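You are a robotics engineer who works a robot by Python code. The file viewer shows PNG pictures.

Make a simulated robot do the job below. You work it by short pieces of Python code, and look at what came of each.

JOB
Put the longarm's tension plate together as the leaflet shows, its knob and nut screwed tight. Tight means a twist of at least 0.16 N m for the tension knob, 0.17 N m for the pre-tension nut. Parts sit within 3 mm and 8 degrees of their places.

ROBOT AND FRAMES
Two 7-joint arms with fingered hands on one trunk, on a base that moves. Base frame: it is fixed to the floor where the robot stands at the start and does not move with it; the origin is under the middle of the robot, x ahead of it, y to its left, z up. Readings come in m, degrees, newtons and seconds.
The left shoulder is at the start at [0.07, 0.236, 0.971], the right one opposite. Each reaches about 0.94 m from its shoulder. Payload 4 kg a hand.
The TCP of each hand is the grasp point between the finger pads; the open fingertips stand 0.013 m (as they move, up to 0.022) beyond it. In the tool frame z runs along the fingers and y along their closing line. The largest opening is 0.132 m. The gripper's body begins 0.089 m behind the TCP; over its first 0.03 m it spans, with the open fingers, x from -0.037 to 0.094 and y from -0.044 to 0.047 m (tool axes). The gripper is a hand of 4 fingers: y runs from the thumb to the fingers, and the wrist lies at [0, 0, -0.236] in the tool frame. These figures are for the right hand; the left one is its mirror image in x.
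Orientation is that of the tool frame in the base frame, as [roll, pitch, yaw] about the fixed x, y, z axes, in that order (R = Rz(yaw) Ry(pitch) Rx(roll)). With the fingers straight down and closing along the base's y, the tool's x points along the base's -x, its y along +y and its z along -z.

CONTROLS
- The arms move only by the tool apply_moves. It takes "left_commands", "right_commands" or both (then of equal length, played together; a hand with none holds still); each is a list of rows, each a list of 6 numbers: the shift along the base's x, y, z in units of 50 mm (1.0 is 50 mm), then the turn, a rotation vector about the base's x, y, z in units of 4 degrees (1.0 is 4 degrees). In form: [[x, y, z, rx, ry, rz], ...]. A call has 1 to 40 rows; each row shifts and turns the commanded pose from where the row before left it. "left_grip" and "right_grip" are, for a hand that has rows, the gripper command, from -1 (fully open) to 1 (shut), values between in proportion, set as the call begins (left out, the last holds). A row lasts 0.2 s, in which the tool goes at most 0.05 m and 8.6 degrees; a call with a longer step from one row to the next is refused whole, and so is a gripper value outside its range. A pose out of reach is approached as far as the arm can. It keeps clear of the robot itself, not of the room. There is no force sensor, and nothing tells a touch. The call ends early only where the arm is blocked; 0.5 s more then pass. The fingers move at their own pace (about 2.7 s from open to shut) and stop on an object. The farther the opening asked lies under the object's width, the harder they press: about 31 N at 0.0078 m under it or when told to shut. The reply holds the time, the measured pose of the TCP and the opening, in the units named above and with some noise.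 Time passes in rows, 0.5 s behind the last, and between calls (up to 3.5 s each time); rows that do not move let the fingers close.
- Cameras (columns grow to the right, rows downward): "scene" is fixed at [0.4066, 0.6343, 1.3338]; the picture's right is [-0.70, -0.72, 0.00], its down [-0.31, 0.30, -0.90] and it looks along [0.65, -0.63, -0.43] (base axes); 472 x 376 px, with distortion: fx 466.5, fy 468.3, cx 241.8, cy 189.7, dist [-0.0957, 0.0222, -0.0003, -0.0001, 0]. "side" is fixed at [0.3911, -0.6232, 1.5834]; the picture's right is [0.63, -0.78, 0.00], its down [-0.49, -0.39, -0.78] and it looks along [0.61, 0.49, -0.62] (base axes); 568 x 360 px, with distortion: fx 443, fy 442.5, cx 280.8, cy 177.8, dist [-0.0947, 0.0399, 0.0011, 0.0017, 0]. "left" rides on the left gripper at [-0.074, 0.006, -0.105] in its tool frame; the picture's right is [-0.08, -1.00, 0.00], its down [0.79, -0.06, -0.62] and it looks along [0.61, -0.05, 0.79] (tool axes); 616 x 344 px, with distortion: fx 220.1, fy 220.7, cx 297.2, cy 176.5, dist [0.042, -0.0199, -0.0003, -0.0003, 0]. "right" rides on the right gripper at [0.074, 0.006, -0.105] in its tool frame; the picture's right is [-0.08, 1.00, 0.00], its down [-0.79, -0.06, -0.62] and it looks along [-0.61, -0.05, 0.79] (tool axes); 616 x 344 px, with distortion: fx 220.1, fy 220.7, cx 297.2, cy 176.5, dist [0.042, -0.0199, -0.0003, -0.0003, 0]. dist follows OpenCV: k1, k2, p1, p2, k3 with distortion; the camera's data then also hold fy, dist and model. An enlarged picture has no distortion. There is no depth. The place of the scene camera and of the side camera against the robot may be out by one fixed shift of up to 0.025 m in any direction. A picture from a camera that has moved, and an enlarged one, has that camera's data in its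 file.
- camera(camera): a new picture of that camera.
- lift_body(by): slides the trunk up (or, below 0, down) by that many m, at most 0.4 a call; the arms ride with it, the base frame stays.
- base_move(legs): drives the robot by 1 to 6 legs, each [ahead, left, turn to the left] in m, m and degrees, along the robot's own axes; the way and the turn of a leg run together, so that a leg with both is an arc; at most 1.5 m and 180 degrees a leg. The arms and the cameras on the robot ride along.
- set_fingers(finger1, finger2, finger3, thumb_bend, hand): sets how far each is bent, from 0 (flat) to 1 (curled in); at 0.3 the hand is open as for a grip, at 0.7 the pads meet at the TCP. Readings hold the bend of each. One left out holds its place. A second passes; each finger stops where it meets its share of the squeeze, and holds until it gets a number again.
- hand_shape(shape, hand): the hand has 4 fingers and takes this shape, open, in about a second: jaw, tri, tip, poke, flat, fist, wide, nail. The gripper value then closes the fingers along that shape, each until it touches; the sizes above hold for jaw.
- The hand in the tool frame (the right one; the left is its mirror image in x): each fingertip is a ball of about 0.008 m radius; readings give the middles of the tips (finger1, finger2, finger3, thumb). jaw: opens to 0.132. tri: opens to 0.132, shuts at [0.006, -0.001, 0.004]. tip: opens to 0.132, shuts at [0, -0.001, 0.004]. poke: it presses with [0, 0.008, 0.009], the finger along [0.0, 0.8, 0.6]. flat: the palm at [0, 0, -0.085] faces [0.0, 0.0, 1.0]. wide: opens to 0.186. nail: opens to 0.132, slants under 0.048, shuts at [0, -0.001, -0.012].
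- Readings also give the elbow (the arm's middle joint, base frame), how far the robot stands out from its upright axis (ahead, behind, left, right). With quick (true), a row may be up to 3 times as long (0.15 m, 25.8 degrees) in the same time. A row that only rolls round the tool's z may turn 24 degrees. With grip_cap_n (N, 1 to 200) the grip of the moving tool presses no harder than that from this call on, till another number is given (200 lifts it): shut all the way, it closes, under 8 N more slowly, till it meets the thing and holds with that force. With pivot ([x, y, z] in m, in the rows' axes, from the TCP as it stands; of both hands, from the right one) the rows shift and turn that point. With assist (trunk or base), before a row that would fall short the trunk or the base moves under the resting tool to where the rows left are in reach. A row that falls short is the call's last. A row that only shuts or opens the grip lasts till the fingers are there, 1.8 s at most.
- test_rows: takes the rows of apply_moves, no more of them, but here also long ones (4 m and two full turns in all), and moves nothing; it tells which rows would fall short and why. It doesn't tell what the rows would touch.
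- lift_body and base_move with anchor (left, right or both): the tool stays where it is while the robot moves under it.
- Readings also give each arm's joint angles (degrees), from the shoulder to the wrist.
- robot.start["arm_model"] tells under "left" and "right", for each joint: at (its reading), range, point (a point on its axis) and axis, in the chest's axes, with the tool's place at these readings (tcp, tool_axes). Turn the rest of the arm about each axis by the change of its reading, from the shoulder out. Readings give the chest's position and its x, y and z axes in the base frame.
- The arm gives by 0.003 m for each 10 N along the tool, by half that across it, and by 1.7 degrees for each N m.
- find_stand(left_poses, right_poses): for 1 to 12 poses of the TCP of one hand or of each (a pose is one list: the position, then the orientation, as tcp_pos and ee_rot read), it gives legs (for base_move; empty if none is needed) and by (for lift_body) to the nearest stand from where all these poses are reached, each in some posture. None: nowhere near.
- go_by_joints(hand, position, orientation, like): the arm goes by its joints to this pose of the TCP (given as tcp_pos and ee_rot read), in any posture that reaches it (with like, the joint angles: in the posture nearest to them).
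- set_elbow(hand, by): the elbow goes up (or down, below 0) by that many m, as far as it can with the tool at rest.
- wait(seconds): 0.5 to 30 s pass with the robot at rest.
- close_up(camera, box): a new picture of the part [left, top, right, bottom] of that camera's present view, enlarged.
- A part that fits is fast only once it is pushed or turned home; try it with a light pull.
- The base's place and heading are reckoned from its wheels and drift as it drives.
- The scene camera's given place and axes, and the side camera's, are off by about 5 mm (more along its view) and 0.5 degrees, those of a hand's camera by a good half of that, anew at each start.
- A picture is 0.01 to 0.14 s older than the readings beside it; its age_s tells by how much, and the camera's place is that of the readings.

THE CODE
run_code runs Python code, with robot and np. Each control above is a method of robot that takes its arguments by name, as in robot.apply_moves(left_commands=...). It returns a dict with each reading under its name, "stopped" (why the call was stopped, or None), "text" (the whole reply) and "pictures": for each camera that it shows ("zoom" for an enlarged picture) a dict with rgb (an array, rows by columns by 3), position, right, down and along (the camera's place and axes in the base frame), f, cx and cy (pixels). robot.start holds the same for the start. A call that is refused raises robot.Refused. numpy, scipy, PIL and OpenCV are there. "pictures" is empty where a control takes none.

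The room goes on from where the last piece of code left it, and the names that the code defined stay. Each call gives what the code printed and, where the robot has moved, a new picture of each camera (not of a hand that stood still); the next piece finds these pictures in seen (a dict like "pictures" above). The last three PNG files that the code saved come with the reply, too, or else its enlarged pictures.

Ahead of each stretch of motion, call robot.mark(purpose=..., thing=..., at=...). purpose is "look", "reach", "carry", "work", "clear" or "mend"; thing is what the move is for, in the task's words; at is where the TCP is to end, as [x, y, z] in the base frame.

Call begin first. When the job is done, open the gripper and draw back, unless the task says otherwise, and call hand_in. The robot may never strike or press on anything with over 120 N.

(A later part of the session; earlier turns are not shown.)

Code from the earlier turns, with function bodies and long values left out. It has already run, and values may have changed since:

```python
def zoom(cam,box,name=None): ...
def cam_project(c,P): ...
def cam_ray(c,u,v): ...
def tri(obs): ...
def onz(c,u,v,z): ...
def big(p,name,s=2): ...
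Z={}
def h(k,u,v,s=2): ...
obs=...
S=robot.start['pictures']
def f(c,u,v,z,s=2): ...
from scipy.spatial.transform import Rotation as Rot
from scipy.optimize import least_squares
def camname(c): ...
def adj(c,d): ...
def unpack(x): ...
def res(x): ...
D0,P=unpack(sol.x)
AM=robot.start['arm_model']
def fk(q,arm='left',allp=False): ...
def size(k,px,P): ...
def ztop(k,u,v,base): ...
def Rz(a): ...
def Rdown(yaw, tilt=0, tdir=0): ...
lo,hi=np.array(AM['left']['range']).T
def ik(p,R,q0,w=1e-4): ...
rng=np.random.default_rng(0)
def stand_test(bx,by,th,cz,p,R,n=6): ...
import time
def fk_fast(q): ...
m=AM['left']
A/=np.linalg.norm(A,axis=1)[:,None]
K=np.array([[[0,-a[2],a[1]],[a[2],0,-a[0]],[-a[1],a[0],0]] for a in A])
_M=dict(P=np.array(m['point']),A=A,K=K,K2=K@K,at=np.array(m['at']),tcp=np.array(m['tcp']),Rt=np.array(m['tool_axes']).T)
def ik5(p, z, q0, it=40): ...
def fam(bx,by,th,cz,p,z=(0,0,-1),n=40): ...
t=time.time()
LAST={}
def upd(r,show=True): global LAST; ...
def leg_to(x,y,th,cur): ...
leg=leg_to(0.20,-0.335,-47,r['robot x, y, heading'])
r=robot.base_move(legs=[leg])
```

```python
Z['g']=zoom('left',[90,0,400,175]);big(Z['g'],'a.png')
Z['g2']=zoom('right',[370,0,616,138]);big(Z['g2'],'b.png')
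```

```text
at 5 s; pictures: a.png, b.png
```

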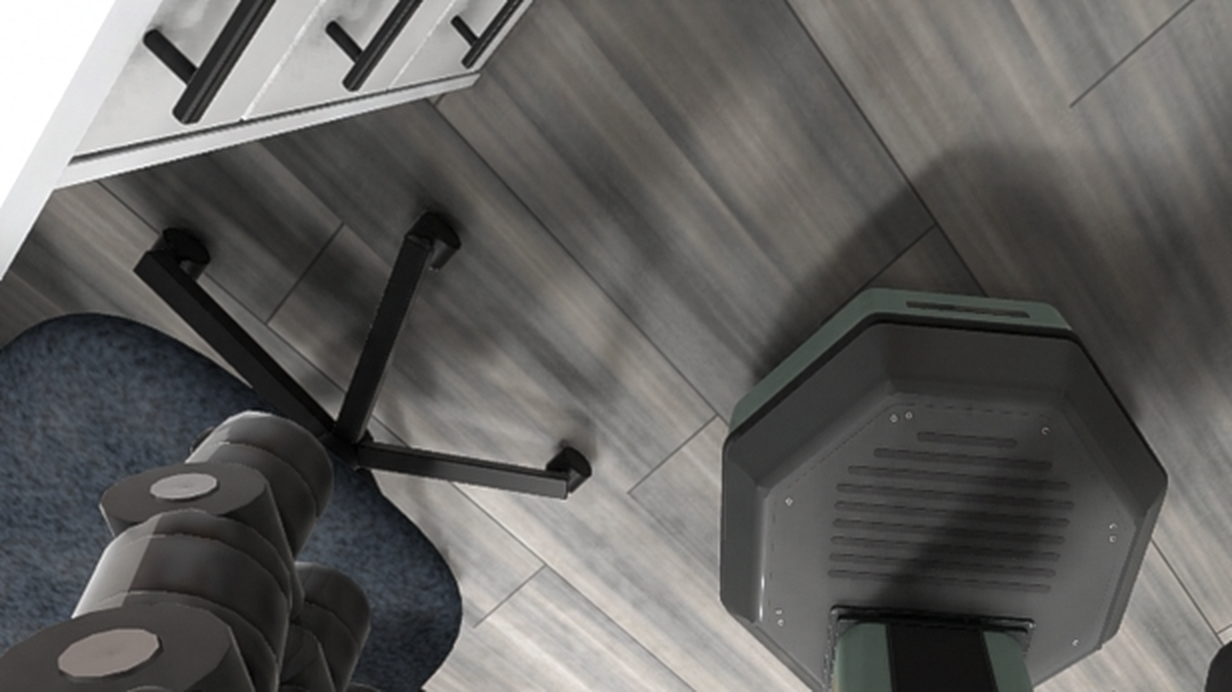

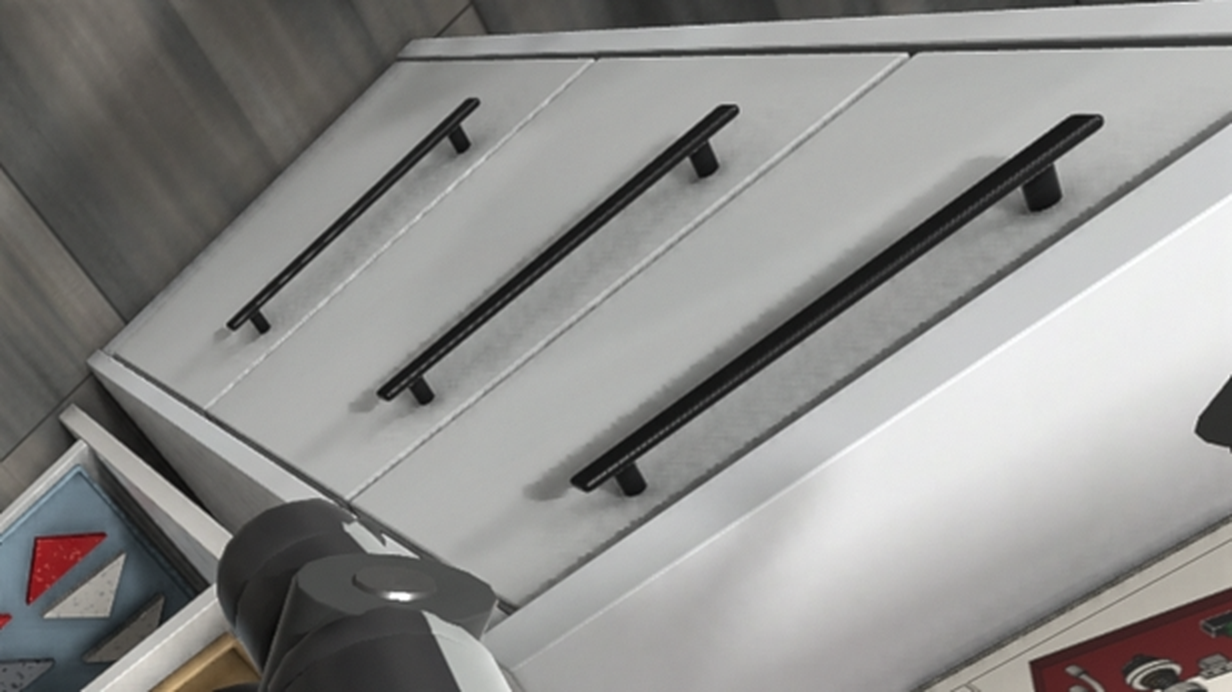

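```python
print('corner',onz(*h('g',476,84),0).round(3),onz(*h('g2',410,40),0).round(3),onz(*h('g2',90,360),0).round(3))
print('casters',onz(*h('g',570,462),0.03).round(3),onz(*h('g',437,230),0.03).round(3))
for a,b in [((467,66),(474,102)),((352,86),(730,109)),((186,118),(1090,119))]:print(tri([h('g',*a),h('g2',*b)]))
print('seat',onz(*h('g',440,550),0.44).round(3),onz(*h('g',130,318),0.44).round(3))
for st in [(0.565,-0.337,-45.7,1.08)]:
  for p in ([1.107,.219,.93],[1.107,.219,.76],[1.378,-.141,.85]):
    print(p)
    for o in fam(*st,p,n=30)[:8]:print('  ',o)
```

```text
corner [ 0.911 -0.25   0.   ] [ 0.913 -0.245  0.   ] [ 0.911 -0.603  0.   ]
casters [0.572 0.    0.03 ] [ 0.853 -0.108  0.03 ]
(array([ 0.88209575, -0.32550818,  0.24903948]), [np.float64(0.00036825961616405843), np.float64(0.0003682596161640526)])
(array([ 0.88157114, -0.32645291,  0.48714103]), [np.float64(0.0006825503453346658), np.float64(0.0006825503453346556)])
(array([ 0.88126445, -0.32617407,  0.67573638]), [np.float64(0.0006819148530532861), np.float64(0.0006819148530534163)])
seat [ 0.649 -0.05   0.44 ] [ 0.928 -0.043  0.44 ]
[1.107, 0.219, 0.93]
   (np.float64(15.703010416924513), array([ -21.,  131., -121.,   79.,   67.,   44.,    0.]), array([ 1.02, -0.07,  1.28]))
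   (np.float64(12.830316622458724), array([ -16.,  134., -118.,   81.,   57.,   48.,    0.]), array([ 1.  , -0.07,  1.3 ]))
   (np.float64(12.750043702773752), array([ -16.,  134., -118.,   81.,   57.,   48.,    0.]), array([ 1.  , -0.07,  1.3 ]))
   (np.float64(11.088414883063365), array([ -13.,  136., -117.,   82.,   51.,   50.,    0.]), array([ 0.99, -0.07,  1.31]))
   (np.float64(8.182794517068572), array([ 40., 139., -78.,  77., -73.,  40.,   0.]), array([0.85, 0.06, 1.27]))
   (np.float64(7.036652389484914), array([  -6.,  140., -111.,   85.,   32.,   54.,    0.]), array([ 0.96, -0.06,  1.33]))
   (np.float64(6.77328428407543), array([ 36., 140., -81.,  79., -66.,  44.,   0.]), array([0.86, 0.05, 1.28]))
   (np.float64(6.749347887284102), array([  -5.,  140., -110.,   85.,   31.,   54.,    0.]), array([ 0.96, -0.06,  1.33]))
[1.107, 0.219, 0.76]
   (np.float64(28.929564268190965), array([ -35.,  117., -104.,   82.,   55.,   27.,    0.]), array([ 1.06, -0.04,  1.19]))
   (np.float64(28.91986899734235), array([ -30.,  118., -105.,   82.,   51.,   29.,    0.]), array([ 1.05, -0.04,  1.2 ]))
   (np.float64(27.994937778188557), array([ -25.,  119., -106.,   83.,   47.,   31.,    0.]), array([ 1.05, -0.04,  1.21]))
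   (np.float64(27.47917561980379), array([ -36.,  117., -104.,   81.,   57.,   27.,    0.]), array([ 1.06, -0.05,  1.19]))
   (np.float64(26.597625470944394), array([ -19.,  120., -106.,   84.,   40.,   33.,    0.]), array([ 1.03, -0.03,  1.23]))
   (np.float64(25.60064278688884), array([ -14.,  121., -107.,   85.,   34.,   35.,    0.]), array([ 1.02, -0.02,  1.23]))
   (np.float64(25.24811407861639), array([ -39.,  117., -103.,   81.,   59.,   25.,    0.]), array([ 1.06, -0.05,  1.18]))
   (np.float64(22.799939345898707), array([  -1.,  124., -106.,   87.,   18.,   37.,    0.]), array([ 0.99, -0.  ,  1.25]))
[1.378, -0.141, 0.85]
   (np.float64(22.396355907165827), array([-34., 125.,  -7.,  64., -58.,  45.,   0.]), array([ 1.08, -0.12,  1.22]))
   (np.float64(21.69309703865501), array([-34., 125.,  -9.,  65., -57.,  45.,   0.]), array([ 1.08, -0.12,  1.23]))
   (np.float64(21.646643896946244), array([-34., 125.,  -9.,  65., -56.,  45.,   0.]), array([ 1.08, -0.12,  1.23]))
   (np.float64(21.215718559632123), array([-35., 123.,  -4.,  63., -63.,  43.,   0.]), array([ 1.08, -0.11,  1.22]))
   (np.float64(18.273864520721787), array([-33., 129., -16.,  68., -47.,  49.,   0.]), array([ 1.08, -0.13,  1.24]))
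   (np.float64(11.887770988396824), array([-34., 135., -28.,  72., -25.,  53.,   0.]), array([ 1.07, -0.15,  1.26]))
   (np.float64(8.806339894331558), array([-35., 138., -34.,  73., -12.,  54.,   0.]), array([ 1.07, -0.17,  1.27]))
   (np.float64(7.194017518861671), array([-37., 140., -37.,  74.,  -5.,  54.,   0.]), array([ 1.07, -0.18,  1.27]))
at 5 s; pictures: none, as the robot has not moved
```

```python
def chest(r=None):
    r=r or LAST;C=np.array(r['chest axes']);return np.array(r['chest position']),C
o,C=chest();print(C, Rz(-45.7))
```

```text
[[ 0.6974 -0.7167 -0.0028]
 [ 0.7167  0.6974 -0.0003]
 [ 0.0022 -0.0018  1.    ]] [[ 0.69841529  0.71569273  0.        ]
 [-0.71569273  0.69841529 -0.        ]
 [-0.          0.          1.        ]]
at 5 s; pictures: none, as the robot has not moved
```

```python
def chest(r=None):
    r=r or LAST;return np.array(r['chest position']),np.array(r['chest axes']).T
def ik6(p,R,q0,r=None,it=60):
    o,C=chest(r);p=C.T@(np.array(p)-o);R=C.T@R;q=np.array(q0,float)
    for i in range(it):
        a,B,pts,ax=fk_fast(q);e=np.r_[p-a,Rot.from_matrix(R@B.T).as_rotvec()*.3]
        if np.linalg.norm(e)<1e-4:break
        J=np.r_[np.cross(ax,a-pts).T,ax.T*.3];dq=np.degrees(J.T@np.linalg.solve(J@J.T+1e-4*np.eye(6),e));q=np.clip(q+dq*min(1,20/abs(dq).max()),lo,hi)
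    return q,np.linalg.norm(e)
def eul(R): return Rot.from_matrix(R).as_euler('xyz',degrees=True)
def Re(e): return Rot.from_euler('xyz',e,degrees=True).as_matrix()
pt=[0.747,0.207,0.93]
qg,e=ik6(pt,Rdown(74),[-10,134,-114,84,45,50,-30]);print(qg.round(),e)
o,C=chest();qs=np.array(LAST['left_joint angles'])
for s in np.linspace(0,1,11):
    a,B,pts,_=fk_fast(qs+(qg-qs)*s);print((C@a+o).round(3),(C@B)[:,2].round(2),(C@pts[3]+o).round(2))
print(eul(Rdown(74)))
```

```text
[ -14.  138. -117.   86.   50.   48.  -41.] 3.4510032063295e-05
[ 0.658 -0.53   1.07 ] [ 0. -0. -1.] [ 0.65 -0.23  1.35]
[ 0.664 -0.558  0.98 ] [-0.35 -0.09 -0.93] [ 0.73 -0.23  1.27]
[ 0.672 -0.562  0.893] [-0.59 -0.22 -0.77] [ 0.77 -0.2   1.18]
[ 0.685 -0.536  0.804] [-0.7  -0.39 -0.6 ] [ 0.77 -0.15  1.11]
[ 0.701 -0.472  0.717] [-0.66 -0.56 -0.49] [ 0.75 -0.09  1.06]
[ 0.711 -0.367  0.642] [-0.53 -0.69 -0.5 ] [ 0.72 -0.02  1.04]
[ 0.711 -0.225  0.6  ] [-0.36 -0.72 -0.59] [0.68 0.03 1.07]
[ 0.704 -0.067  0.61 ] [-0.21 -0.63 -0.74] [0.64 0.05 1.13]
[0.701 0.077 0.679] [-0.1  -0.46 -0.88] [0.63 0.04 1.2 ]
[0.713 0.176 0.796] [-0.03 -0.23 -0.97] [ 0.63 -0.    1.27]
[0.747 0.207 0.93 ] [-0.  0. -1.] [ 0.65 -0.08  1.31]
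[-180.    0. -106.]
at 5 s; pictures: none, as the robot has not moved
```

```python
from scipy.spatial.transform import Slerp
from scipy.interpolate import CubicSpline
CMD={'p':np.array(LAST['left_tcp_pos']),'R':Re(LAST['left_ee_rot'])}
def plan(way,vmax=0.04,wmax=7.5,blend=0.04,start=None,acc=0.012,vend=None):
    """way: list of (p,R) ; a polyline with rounded corners, trapezoid speed. Returns list of poses."""
    p0,R0=start or (CMD['p'],CMD['R'])
    Ps=[np.array(p0,float)]+[np.array(w[0],float) for w in way];Rs=[R0]+[w[1] for w in way]
    # parameter: cost length
    seg=[max(np.linalg.norm(Ps[i+1]-Ps[i]),np.degrees(Rot.from_matrix(Rs[i+1]@Rs[i].T).magnitude())*vmax/wmax,1e-6) for i in range(len(way))]
    cs=np.r_[0,np.cumsum(seg)];L=cs[-1];Ps=np.array(Ps)
    sl=Slerp(cs,Rot.from_matrix(np.array(Rs)))
    def lin(s): return np.array([np.interp(s,cs,Ps[:,k]) for k in range(3)])
    def pos(s):
        for i in range(1,len(way)):
            b=min(blend,seg[i-1]*.5,seg[i]*.5)
            if abs(s-cs[i])<b:
                t=(s-cs[i]+b)/(2*b);return (1-t)**2*lin(cs[i]-b)+2*t*(1-t)*Ps[i]+t*t*lin(cs[i]+b)
        return lin(s)
    n=1
    while True:
        v=np.array([min(vmax,acc*(i+.7),acc*(n-i-.3)) for i in range(n)])
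        if v.sum()>=L:break
        n+=1
    ss=np.cumsum(v)*L/v.sum();ss[-1]=L
    return [(pos(s),sl(min(s,L)).as_matrix()) for s in ss]
def torows(poses,start=None):
    p,R=start or (CMD['p'],CMD['R']);rows=[]
    for a,B in poses:
        rows.append([float(x) for x in np.r_[(a-p)/.05,np.degrees(Rot.from_matrix(B@R.T).as_rotvec())/4]]);p,R=a,B
    return rows
def play(poses,grip=None,cap=None,show=True):
    for i in range(0,len(poses),40):
        ch=poses[i:i+40];kw={}
        if grip is not None:kw['left_grip']=float(grip)
        if cap is not None:kw['grip_cap_n']=cap
        r=robot.apply_moves(left_commands=torows(ch),**kw);CMD['p'],CMD['R']=ch[-1][0].copy(),ch[-1][1].copy()
        upd(r,False)
        if r['stopped']:
            print('STOPPED',r['stopped']);break
    if show:rep()
    return r
def rep():
    r=LAST;p=np.array(r['left_tcp_pos']);R=Re(r['left_ee_rot'])
    print('t',r['time'],'tcp',p,'err mm',((p-CMD['p'])*1e3).round(1),'rot err',np.degrees(Rot.from_matrix(R@CMD['R'].T).as_rotvec()).round(1),'w',r['left_width'],'q',np.array(r['left_joint angles']).round().tolist(),'elbow',np.array(r['left_elbow']).round(2),'chest z',r['chest position'][2])
    print('  tips',np.array(r['left_fingertips']).tolist())
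def test(poses,start=None):
    r=robot.test_rows(left_commands=torows(poses,start));print(r['text'])
ps=plan([([0.86,-0.25,0.99],Rdown(0)),([0.86,0.0,0.94],Rdown(40)),(pt,Rdown(74))],blend=.15);print(len(ps));test(ps)
```

```text
25
left hand would fall short: row 7, 8, 9, 10, 11, 12, 13, 14, 15, 16, 17, 18, 19, 20, 21, 22, 23, 24, 25 (row 7: joint 1, 3, 5 at its end (1 is at the shoulder); short by 0.036 m and 4.0 degrees; another posture of the arm reaches the last pose; with assist the robot looks for a place from which the rows are in reach)
left fingertips at the last pose, as now bent (base frame): [[0.681, 0.249, 0.926], [0.675, 0.227, 0.926], [0.669, 0.205, 0.926], [0.819, 0.186, 0.927]]
at 5 s; pictures: scene, side
```

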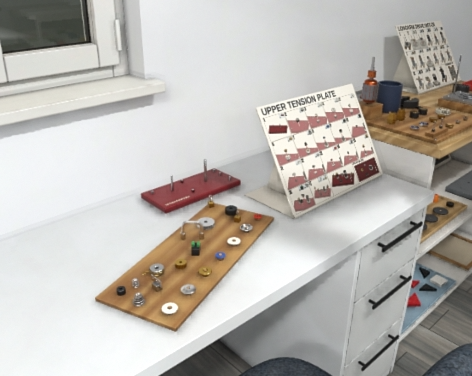

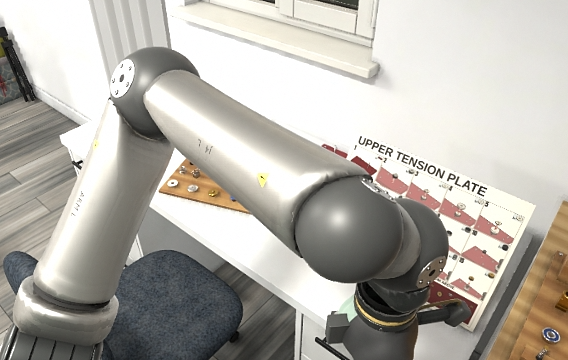

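```python
pt=[0.747,0.207,0.94]
qg,e=ik6(pt,Rdown(74),[-20,132,-120,80,60,45,-30]);print(qg.round(),e)
try:
    r=robot.go_by_joints(hand='left',position=pt,orientation=eul(Rdown(74)).tolist(),like=qg.tolist());upd(r)
    CMD={'p':np.array(pt),'R':Rdown(74)};print(r['text'][:300])
except robot.Refused as ex: print('refused',ex)
```

```text
[ -19.  135. -121.   83.   64.   45.  -34.] 8.085559495928186e-06
time : 12.7
left_tcp_pos : [0.7471, 0.2065, 0.9414]
left_ee_rot : [-180.0, -0.1, -106.3]
left_width : 0.1319
left_fingertips : [[-0.0228, 0.0738, 0.0057], [0.0, 0.0733, 0.0055], [0.0225, 0.0735, 0.0043], [0.0002, -0.0757, 0.0039]]
left_joint angles : [-18.6, 135.7, -121.1, 84.3, 61.8, 45.5, -35.3]
left_elbow : [0.6643, -0.0823, 1.3056]
robot x, y, heading : [0.2148, -0.3369, -45.7]
chest position : [0.2175, -0.337, 1.0815]
time: 12.7
left_tcp_pos: [0.7471, 0.2065, 0.9414]
left_ee_rot: [-180.0, -0.1, -106.3]
left_width: 0.1319
left_shape: jaw
left_bend: [0.3, 0.3, 0.3, 0.3]
left_fingertips: [[-0.0228, 0.0738, 0.0057], [0.0, 0.0733, 0.0055], [0.0225, 0.0735, 0.0043], [0.0002, -0.0757, 0.0039]]
left_joint angles: [-18.6,
at 13 s; pictures: scene, left, side
```

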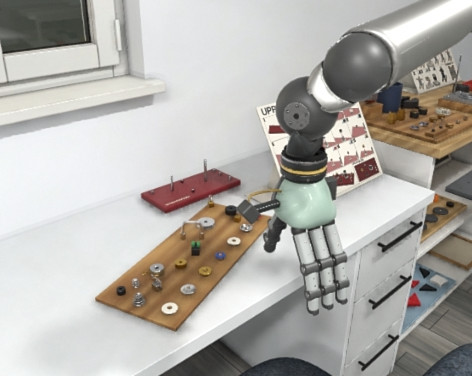

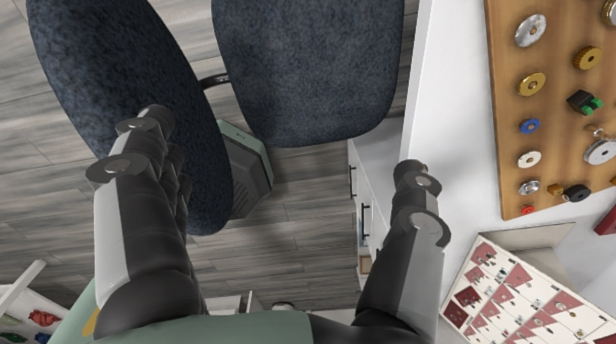

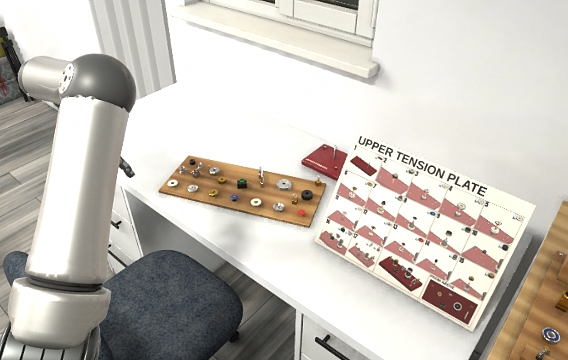

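```python
robot.mark(purpose='reach',thing='check spring',at=[1.12,0.2,0.94])
leg=leg_to(0.572,-0.33,-47.5,LAST['robot x, y, heading']);print(leg)
r=robot.base_move(legs=[leg]);upd(r);print(r['stands out'])
```

```text
[0.24042418055579196, 0.264284244415226, -1.7999999999999972]
time : 15.6
left_tcp_pos : [1.1367, 0.1871, 0.9412]
left_ee_rot : [-179.9, -0.1, -108.7]
left_width : 0.1319
left_fingertips : [[-0.0228, 0.0738, 0.0057], [0.0, 0.0733, 0.0055], [0.0225, 0.0735, 0.0043], [0.0002, -0.0757, 0.0039]]
left_joint angles : [-18.6, 135.7, -121.1, 84.3, 61.8, 45.5, -35.3]
left_elbow : [1.0419, -0.0968, 1.304]
robot x, y, heading : [0.5819, -0.3329, -48.1]
chest position : [0.5867, -0.3336, 1.0797]
[0.52, 0.288, 0.849, 0.395]
at 16 s; pictures: scene, right, left, side
```

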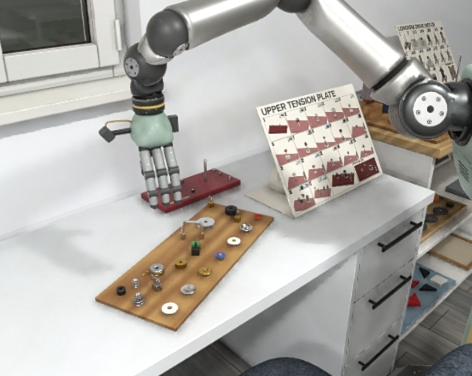

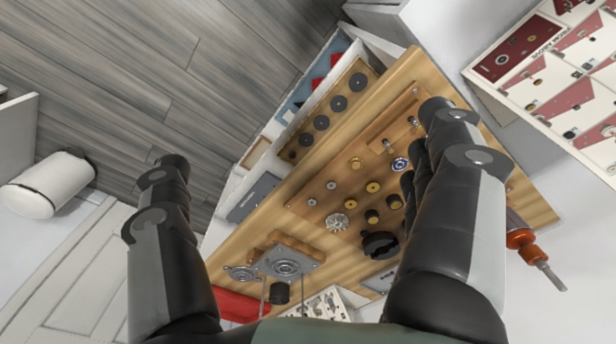

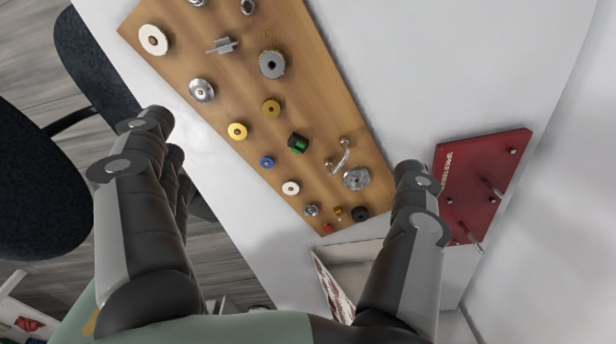

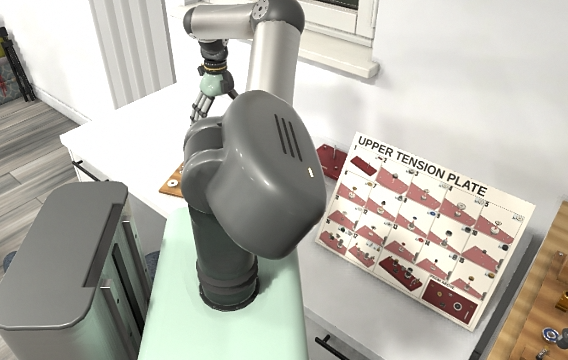

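```python
for i in range(4):
    r=robot.camera(camera='left');c=r['pictures']['left'];print(c['position'],c['along'],c['right'],r.get('left_tcp_pos'),r.get('left_ee_rot'),r.get('time'))
print(r.keys())
Z['h1']=zoom('left',[120,0,330,118]);big(Z['h1'],'a.png')
Z['h2']=zoom('left',[200,115,420,240]);big(Z['h2'],'b.png')
Z['h3']=zoom('left',[400,120,580,260]);big(Z['h3'],'c.png')
```

```text
[1.1557 0.2595 1.0447] [-0.1519 -0.6013 -0.7845] [ 0.969  -0.2472  0.0019] None None None
[1.1557 0.2595 1.0447] [-0.1519 -0.6013 -0.7845] [ 0.969  -0.2472  0.0019] None None None
[1.1557 0.2595 1.0447] [-0.1519 -0.6013 -0.7845] [ 0.969  -0.2472  0.0019] None None None
[1.1557 0.2595 1.0447] [-0.1519 -0.6013 -0.7845] [ 0.969  -0.2472  0.0019] None None None
dict_keys(['stopped', 'text', 'taken', 'pictures'])
at 16 s; pictures: a.png, b.png, c.png
```

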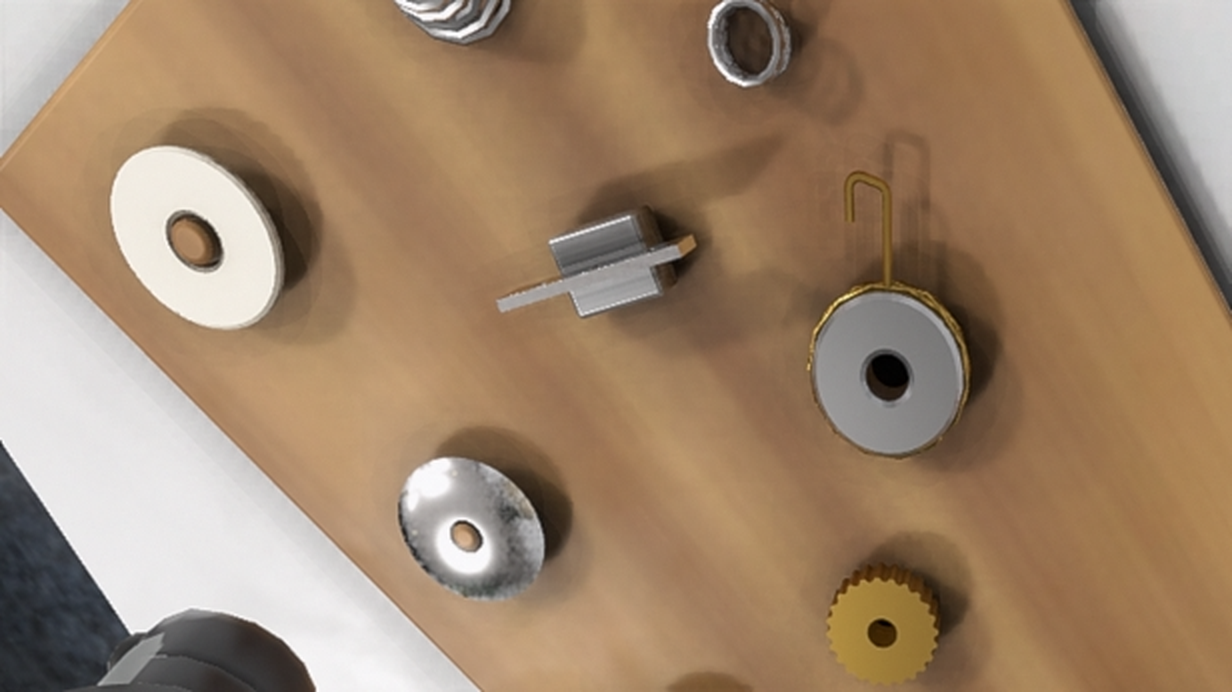

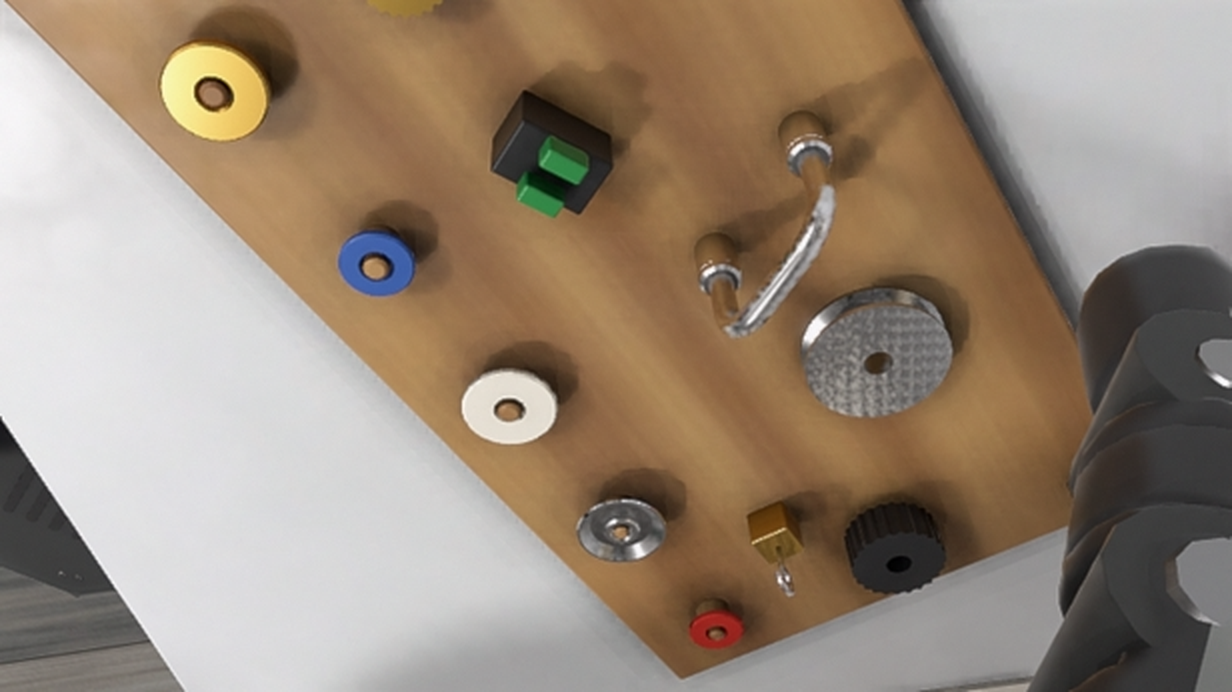

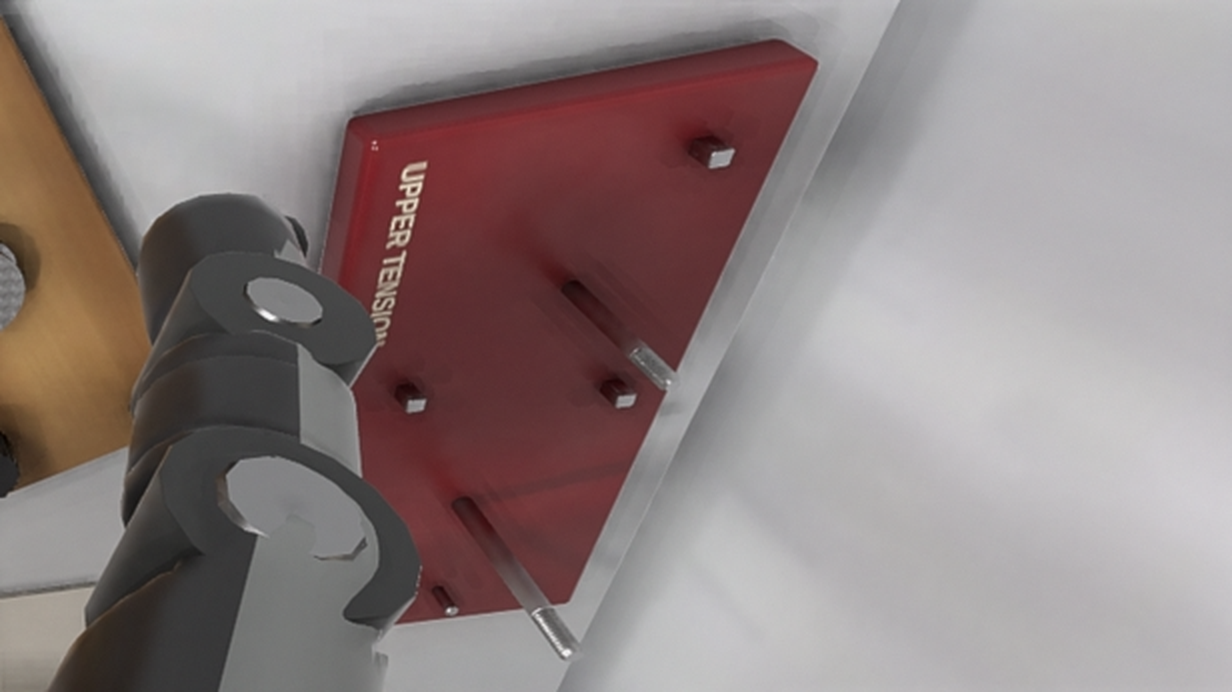

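```python
import copy
OB=[]   # (landmark, kind, cam, u, v, sigma_px)
def kind(c):
    for k in ('scene','side'):
        if np.linalg.norm(c['position']-S[k]['position'])<0.003: return k
    return 'hand'
def add(k,sg=1.0,s=2,**pts):
    for n,(u,v) in pts.items():
        c,a,b=h(k,u,v,s);c={x:y for x,y in c.items() if x!='rgb'};OB.append((n,kind(c),c,a,b,sg))
for n,os_ in obs.items():
    if n in('hook','sillb','sillt','leafTL','c1','c2','c3','pl','sens','u1','u2','g1','g2'):continue
    for c,u,v in os_[:2]:OB.append((n if n!='pegF' else 'pF',kind(c),{x:y for x,y in c.items() if x!='rgb'},u,v,1.0))
add('s4',pL=(126,449),pM=(389,356),pR=(673,261),q1=(726,286),q2=(811,325),long=(592,175),short=(297,314))
add('h1',white1=(192,242),dome=(465,536),check=(886,376),nut=(882,633),spring=(746,41))
add('h2',brass=(212,94),blue=(375,267),white2=(509,410),cup=(620,533),red=(716,633),knob=(898,564),wheel=(877,363),eye2=(786,580))
add('h3',pL=(721,158),pM=(626,400),pF=(415,405),long=(570,651),short=(669,381),q1=(451,609))
def adjh(c,d):
    B=np.array([c['right'],c['down'],c['along']]).T;B2=B@Rot.from_rotvec(d[3:]).as_matrix();c2=dict(c)
    c2['position']=c['position']+B@d[:3];c2['right'],c2['down'],c2['along']=B2.T;return c2
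CAL={'scene':D0['scene'].copy(),'side':D0['side'].copy(),'hand':np.zeros(6)};LM={}
def cal(c):
    k=kind(c);return adjh(c,CAL['hand']) if k=='hand' else adj(c,CAL[k])
EXTRA=[]  # functions (P dict, cal dict)-> residuals
def ba(verbose=True):
    names=[n for n in dict.fromkeys(o[0] for o in OB)]
    poses=list(dict.fromkeys(tuple(np.r_[o[2]['position'],o[2]['along']]) for o in OB if o[1]=='hand'))
    N=len(OB);li=np.array([names.index(o[0]) for o in OB]);kd=np.array([['scene','side','hand'].index(o[1]) for o in OB])
    pi=np.array([poses.index(tuple(np.r_[o[2]['position'],o[2]['along']])) if o[1]=='hand' else -1 for o in OB])
    O=np.array([o[2]['position'] for o in OB]);B=np.array([np.array([o[2]['right'],o[2]['down'],o[2]['along']]).T for o in OB])
    Dr=np.array([cam_ray(o[2],o[3],o[4])[1] for o in OB]);sg=np.array([o[5]/o[2]['f'] for o in OB])
    def un(x): return x[:18].reshape(3,6),x[18:18+6*len(poses)].reshape(-1,6),x[18+6*len(poses):].reshape(-1,3)
    def res(x,raw=False):
        Dc,Dp,P=un(x);d=Dc[kd].copy();hm=kd==2
        d[hm,:3]=np.einsum('nij,nj->ni',B[hm],d[hm,:3])+Dp[pi[hm],:3];d[hm,3:]=np.einsum('nij,nj->ni',B[hm],d[hm,3:])+Dp[pi[hm],3:]
        o=O+d[:,:3];r=Rot.from_rotvec(d[:,3:]).apply(Dr);v=P[li]-o;L=np.linalg.norm(v,axis=1)[:,None]
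        e=np.cross(r,v)
        if raw:return np.linalg.norm(e,axis=1)
        e=e/np.sqrt((L*sg[:,None])**2+.00012**2)
        out=[e.ravel(),(Dc[0,:3]-D0['scene'][:3])/.015,Dc[0,3:]/np.radians([.35,.35,1.]),(Dc[1,:3]-D0['side'][:3])/.015,Dc[1,3:]/np.radians([.35,.35,1.]),Dc[2,:3]/.002,Dc[2,3:]/np.radians(.25),(Dp[:,:3]/.0003).ravel(),(Dp[:,3:]/np.radians(.07)).ravel()]
        Pd=dict(zip(names,P))
        for grp,s_ in ((['white1','brass','blue','white2','red'],.0003),(['pL','pM','pF','pR'],.0001),(['q1','q2'],.0001)):
            zs=np.array([Pd[k][2] for k in grp]);out.append((zs-zs.mean())/s_)
        for fn in EXTRA:out.append(np.atleast_1d(fn(Pd,Dc)))
        return np.concatenate(out)
    def init(n):
        if n in LM:return LM[n]
        os_=[(cal(o[2]),o[3],o[4]) for o in OB if o[0]==n]
        return tri(os_)[0] if len(os_)>1 else onz(*os_[0],.77)
    x0=np.r_[CAL['scene'],CAL['side'],CAL['hand'],np.zeros(6*len(poses)),np.concatenate([init(n) for n in names])]
    s=least_squares(res,x0,x_scale=.001,loss='soft_l1',f_scale=2.,max_nfev=40);Dc,Dp,P=un(s.x)
    for k,d in zip(('scene','side','hand'),Dc):CAL[k]=d
    LM.update(zip(names,P));e=res(s.x,True)
    if verbose:
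        cov=np.linalg.pinv(s.jac.T@s.jac);sd=np.sqrt(np.diag(cov))
        print('cost',round(s.cost,1),'n',N,{k:np.r_[v[:3]*1e3,np.degrees(v[3:])].round(2).tolist() for k,v in CAL.items()},'hand sd',(sd[12:15]*1e3).round(2))
        print('worst',[(OB[i][0],OB[i][1],round(e[i]*1e3,2)) for i in np.argsort(-e)[:5]])
    return dict(zip(names,P))
for k,v in ba().items():print(k,v.round(4))
```

```text
cost 4.6 n 60 {'scene': [3.71, 8.57, -8.66, -0.18, 0.13, 0.1], 'side': [6.77, 13.36, -10.3, 0.01, -0.26, -0.53], 'hand': [-0.04, -0.15, -0.15, 0.04, -0.02, -0.01]} hand sd [1.98 1.98 1.97]
worst [('long', 'hand', np.float64(0.67)), ('pM', 'hand', np.float64(0.56)), ('eye2', 'hand', np.float64(0.5)), ('pM', 'scene', np.float64(0.42)), ('short', 'hand', np.float64(0.38))]
spacer [1.1049 0.301  0.7566]
nut [1.0948 0.1599 0.7584]
check [1.1125 0.2095 0.7591]
white1 [0.9924 0.2639 0.7576]
dome [1.0148 0.202  0.7577]
brass [1.0371 0.1399 0.7578]
blue [1.0596 0.0781 0.7577]
white2 [1.0818 0.0161 0.7577]
cup [ 1.1041 -0.0462  0.7579]
red [ 1.1266 -0.1079  0.7576]
knob [ 1.1936 -0.0784  0.7637]
wheel [1.1951 0.0058 0.7557]
eye1 [ 1.2628 -0.069   0.7737]
eye2 [ 1.155  -0.0647  0.7738]
pF [ 1.3476 -0.0765  0.7641]
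cone [1.0565 0.2904 0.7626]
spring [1.1056 0.2661 0.7591]
pL [1.4191 0.0115 0.7641]
pM [ 1.4192 -0.0922  0.7641]
pR [ 1.4142 -0.2124  0.7641]
q1 [ 1.3806 -0.2073  0.7666]
q2 [ 1.3366 -0.2063  0.7666]
long [ 1.3795 -0.1489  0.8237]
short [ 1.3942 -0.0393  0.8028]
at 16 s; pictures: none, as the robot has not moved
```

```python
def hz(k,u,v,z,s=2):
    c,a,b=h(k,u,v,s);return onz(cal(c),a,b,z)
def ang(a,b): return np.degrees(np.arctan2(b[1]-a[1],b[0]-a[0]))
for z in (.753,.7557,.759):print('hook',ang(hz('h1',887,285,z),hz('h1',886,192,z)),ang(LM['check'],hz('h1',886,192,z)))
print('guide',hz('h1',500,305,.771),hz('h1',683,250,.771))
print('plate yaw',ang(LM['q2'],LM['q1']))
robot.mark(purpose='reach',thing='check spring',at=[1.1125,0.2095,0.758])
r=upd(robot.hand_shape(shape='tip',hand='left'))
CMD={'p':np.array(r['left_tcp_pos']),'R':Re(r['left_ee_rot'])}
```

```text
hook 72.33282966863473 72.84332470514039
hook 72.33282966863456 72.38523020596361
hook 72.33282966863443 71.83665075966911
guide [1.04893029 0.24073472 0.771     ] [1.08524739 0.24053755 0.771     ]
plate yaw -1.2349878961985545
time : 16.5
left_tcp_pos : [1.137, 0.187, 0.941]
left_ee_rot : [-179.9, -0.1, -108.7]
left_width : 0.1319
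left_fingertips : [[-0.0226, 0.1021, -0.0119], [0.0, 0.0733, 0.0055], [0.0235, 0.1022, -0.0119], [0.0002, -0.0757, 0.0039]]
left_joint angles : [-18.6, 135.7, -121.1, 84.3, 61.8, 45.5, -35.3]
left_elbow : [1.0419, -0.0968, 1.304]
robot x, y, heading : [0.5819, -0.3328, -48.1]
chest position : [0.5868, -0.3337, 1.0797]
at 17 s; pictures: scene, side
```

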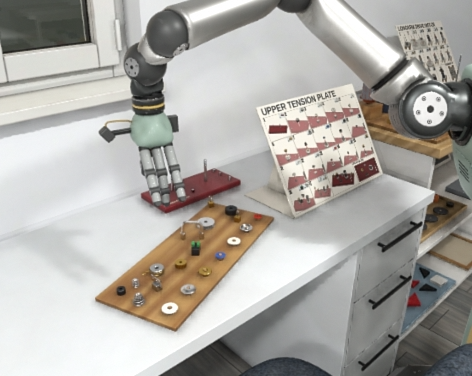

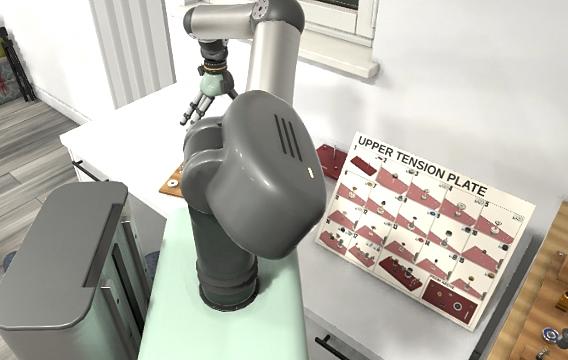

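```python
def gw(w): return float(np.clip(1-2*w/0.132,-1,1))
def at(n,z,dx=0,dy=0): return np.array([LM[n][0]+dx,LM[n][1]+dy,z])
def tlong(way):
    r=robot.test_rows(left_commands=torows([(np.array(p,float),R) for p,R in way]));print(r['text'])
tlong([(at('check',.76),Rdown(72)),(at('check',.83),Rdown(72)),(at('long',.86),Rdown(179)),(at('long',.77),Rdown(179)),(at('long',.86),Rdown(179)),(at('white1',.82),Rdown(150)),(at('white1',.76),Rdown(150)),(at('short',.84),Rdown(150)),(at('short',.77),Rdown(150)),(at('red',.82),Rdown(150)),(at('red',.76),Rdown(150)),(at('pR',.82),Rdown(180)),(at('pR',.77),Rdown(180)),(at('pL',.82),Rdown(180))])
play(plan([(at('check',.80),Rdown(72.3))]),grip=gw(.046));
```

```text
every row is in reach
left fingertips at the last pose, as now bent (base frame): [[1.398, -0.091, 0.831], [1.421, -0.063, 0.814], [1.444, -0.091, 0.831], [1.421, 0.087, 0.815]]
t 18.4 tcp [1.1129 0.2102 0.7987] err mm [ 0.4  0.7 -1.3] rot err [-0.1 -0.3 -0.1] w 0.0517 q [-22.0, 122.0, -116.0, 87.0, 53.0, 31.0, -44.0] elbow [ 1.07 -0.06  1.23] chest z 1.0797
  tips [[-0.0223, 0.1032, -0.0117], [0.0003, 0.0315, 0.0054], [0.023, 0.1033, -0.0111], [-0.0003, -0.038, 0.0039]]
at 18 s; pictures: scene, left, side
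```

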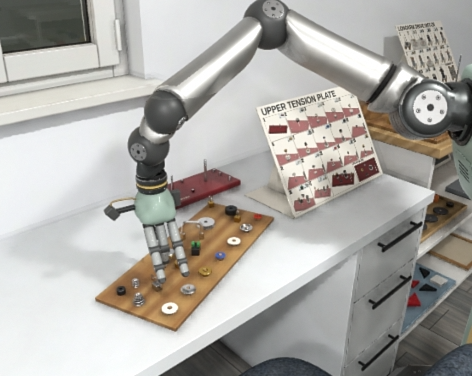

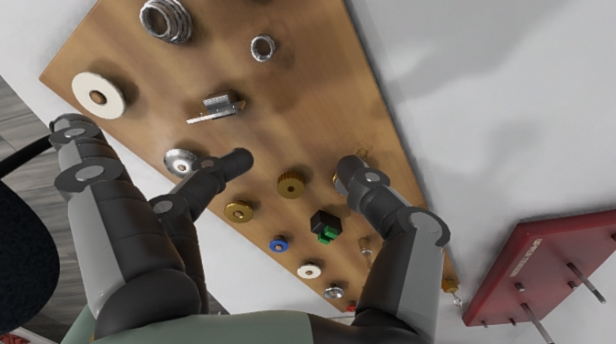

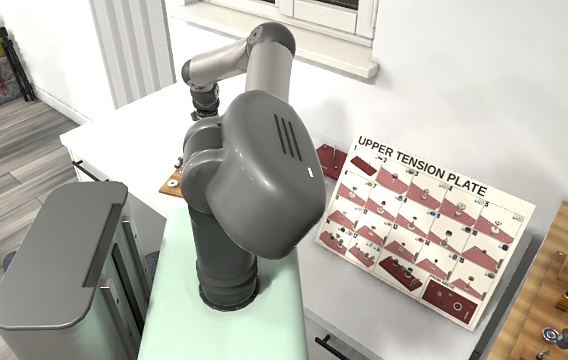

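```python
c=seen['left'];print(c['position'],c['age_s'])
for n in ('check','nut','spring','white1','dome','brass','wheel'):print(n,cam_project(cal(c),LM[n]).round())
Z['k1']=zoom('left',[180,60,420,230]);big(Z['k1'],'a.png')
Z['k2']=zoom('scene',[110,230,205,310]);big(Z['k2'],'b.png')
```

```text
[1.1295 0.2823 0.9024] 0.028
check [[297. 136.]]
nut [[290. 190.]]
spring [[262.  50.]]
white1 [[95. 99.]]
dome [[181. 169.]]
brass [[237. 215.]]
wheel [[401. 266.]]
at 19 s; pictures: a.png, b.png
```

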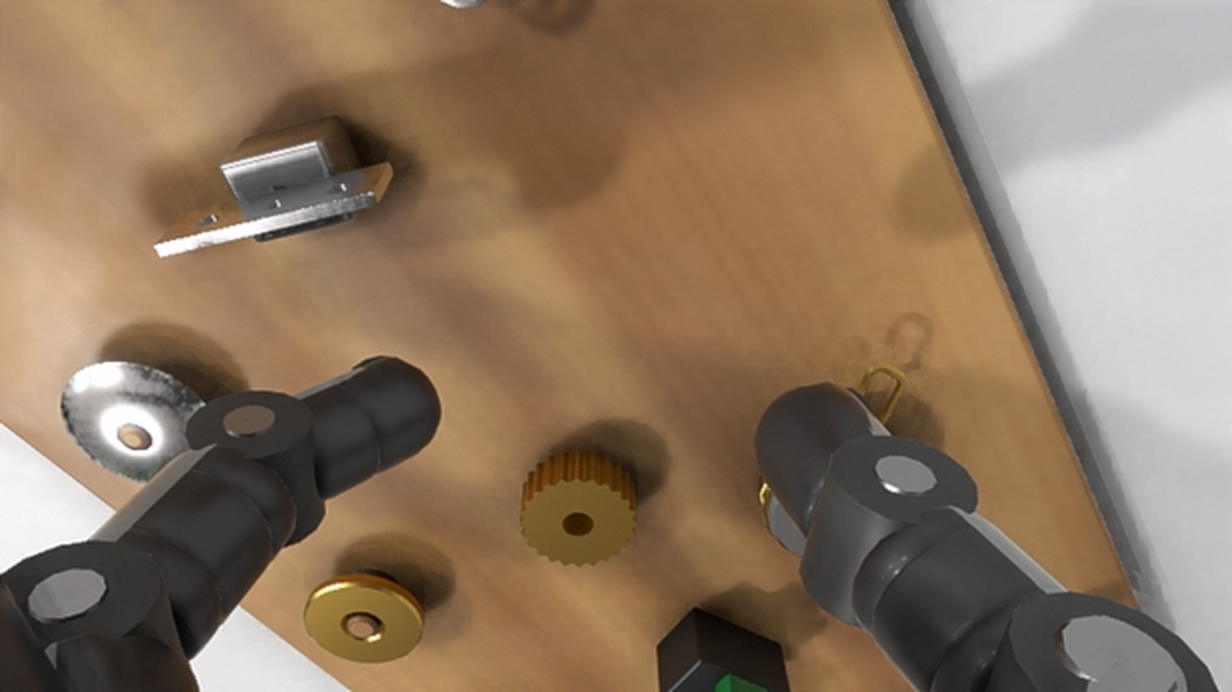

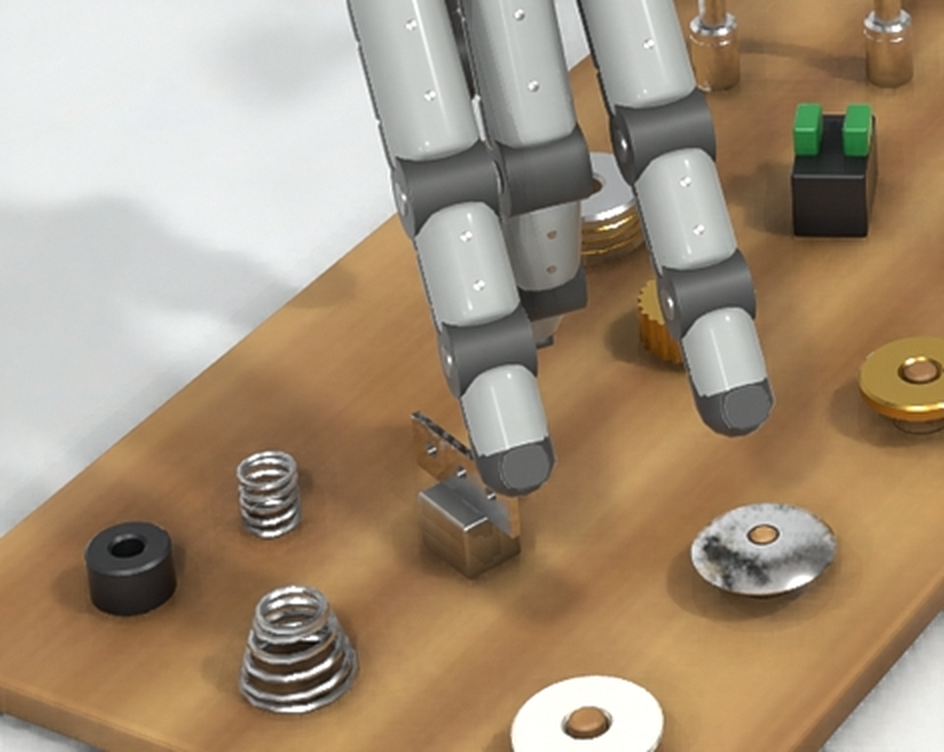

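```python
Z['k3']=zoom('left',[60,0,300,135]);big(Z['k3'],'a.png')
Z['k4']=zoom('left',[210,190,470,335]);big(Z['k4'],'b.png')
Z['k5']=zoom('left',[450,200,616,344]);big(Z['k5'],'c.png')
```

```text
at 19 s; pictures: a.png, b.png, c.png
```

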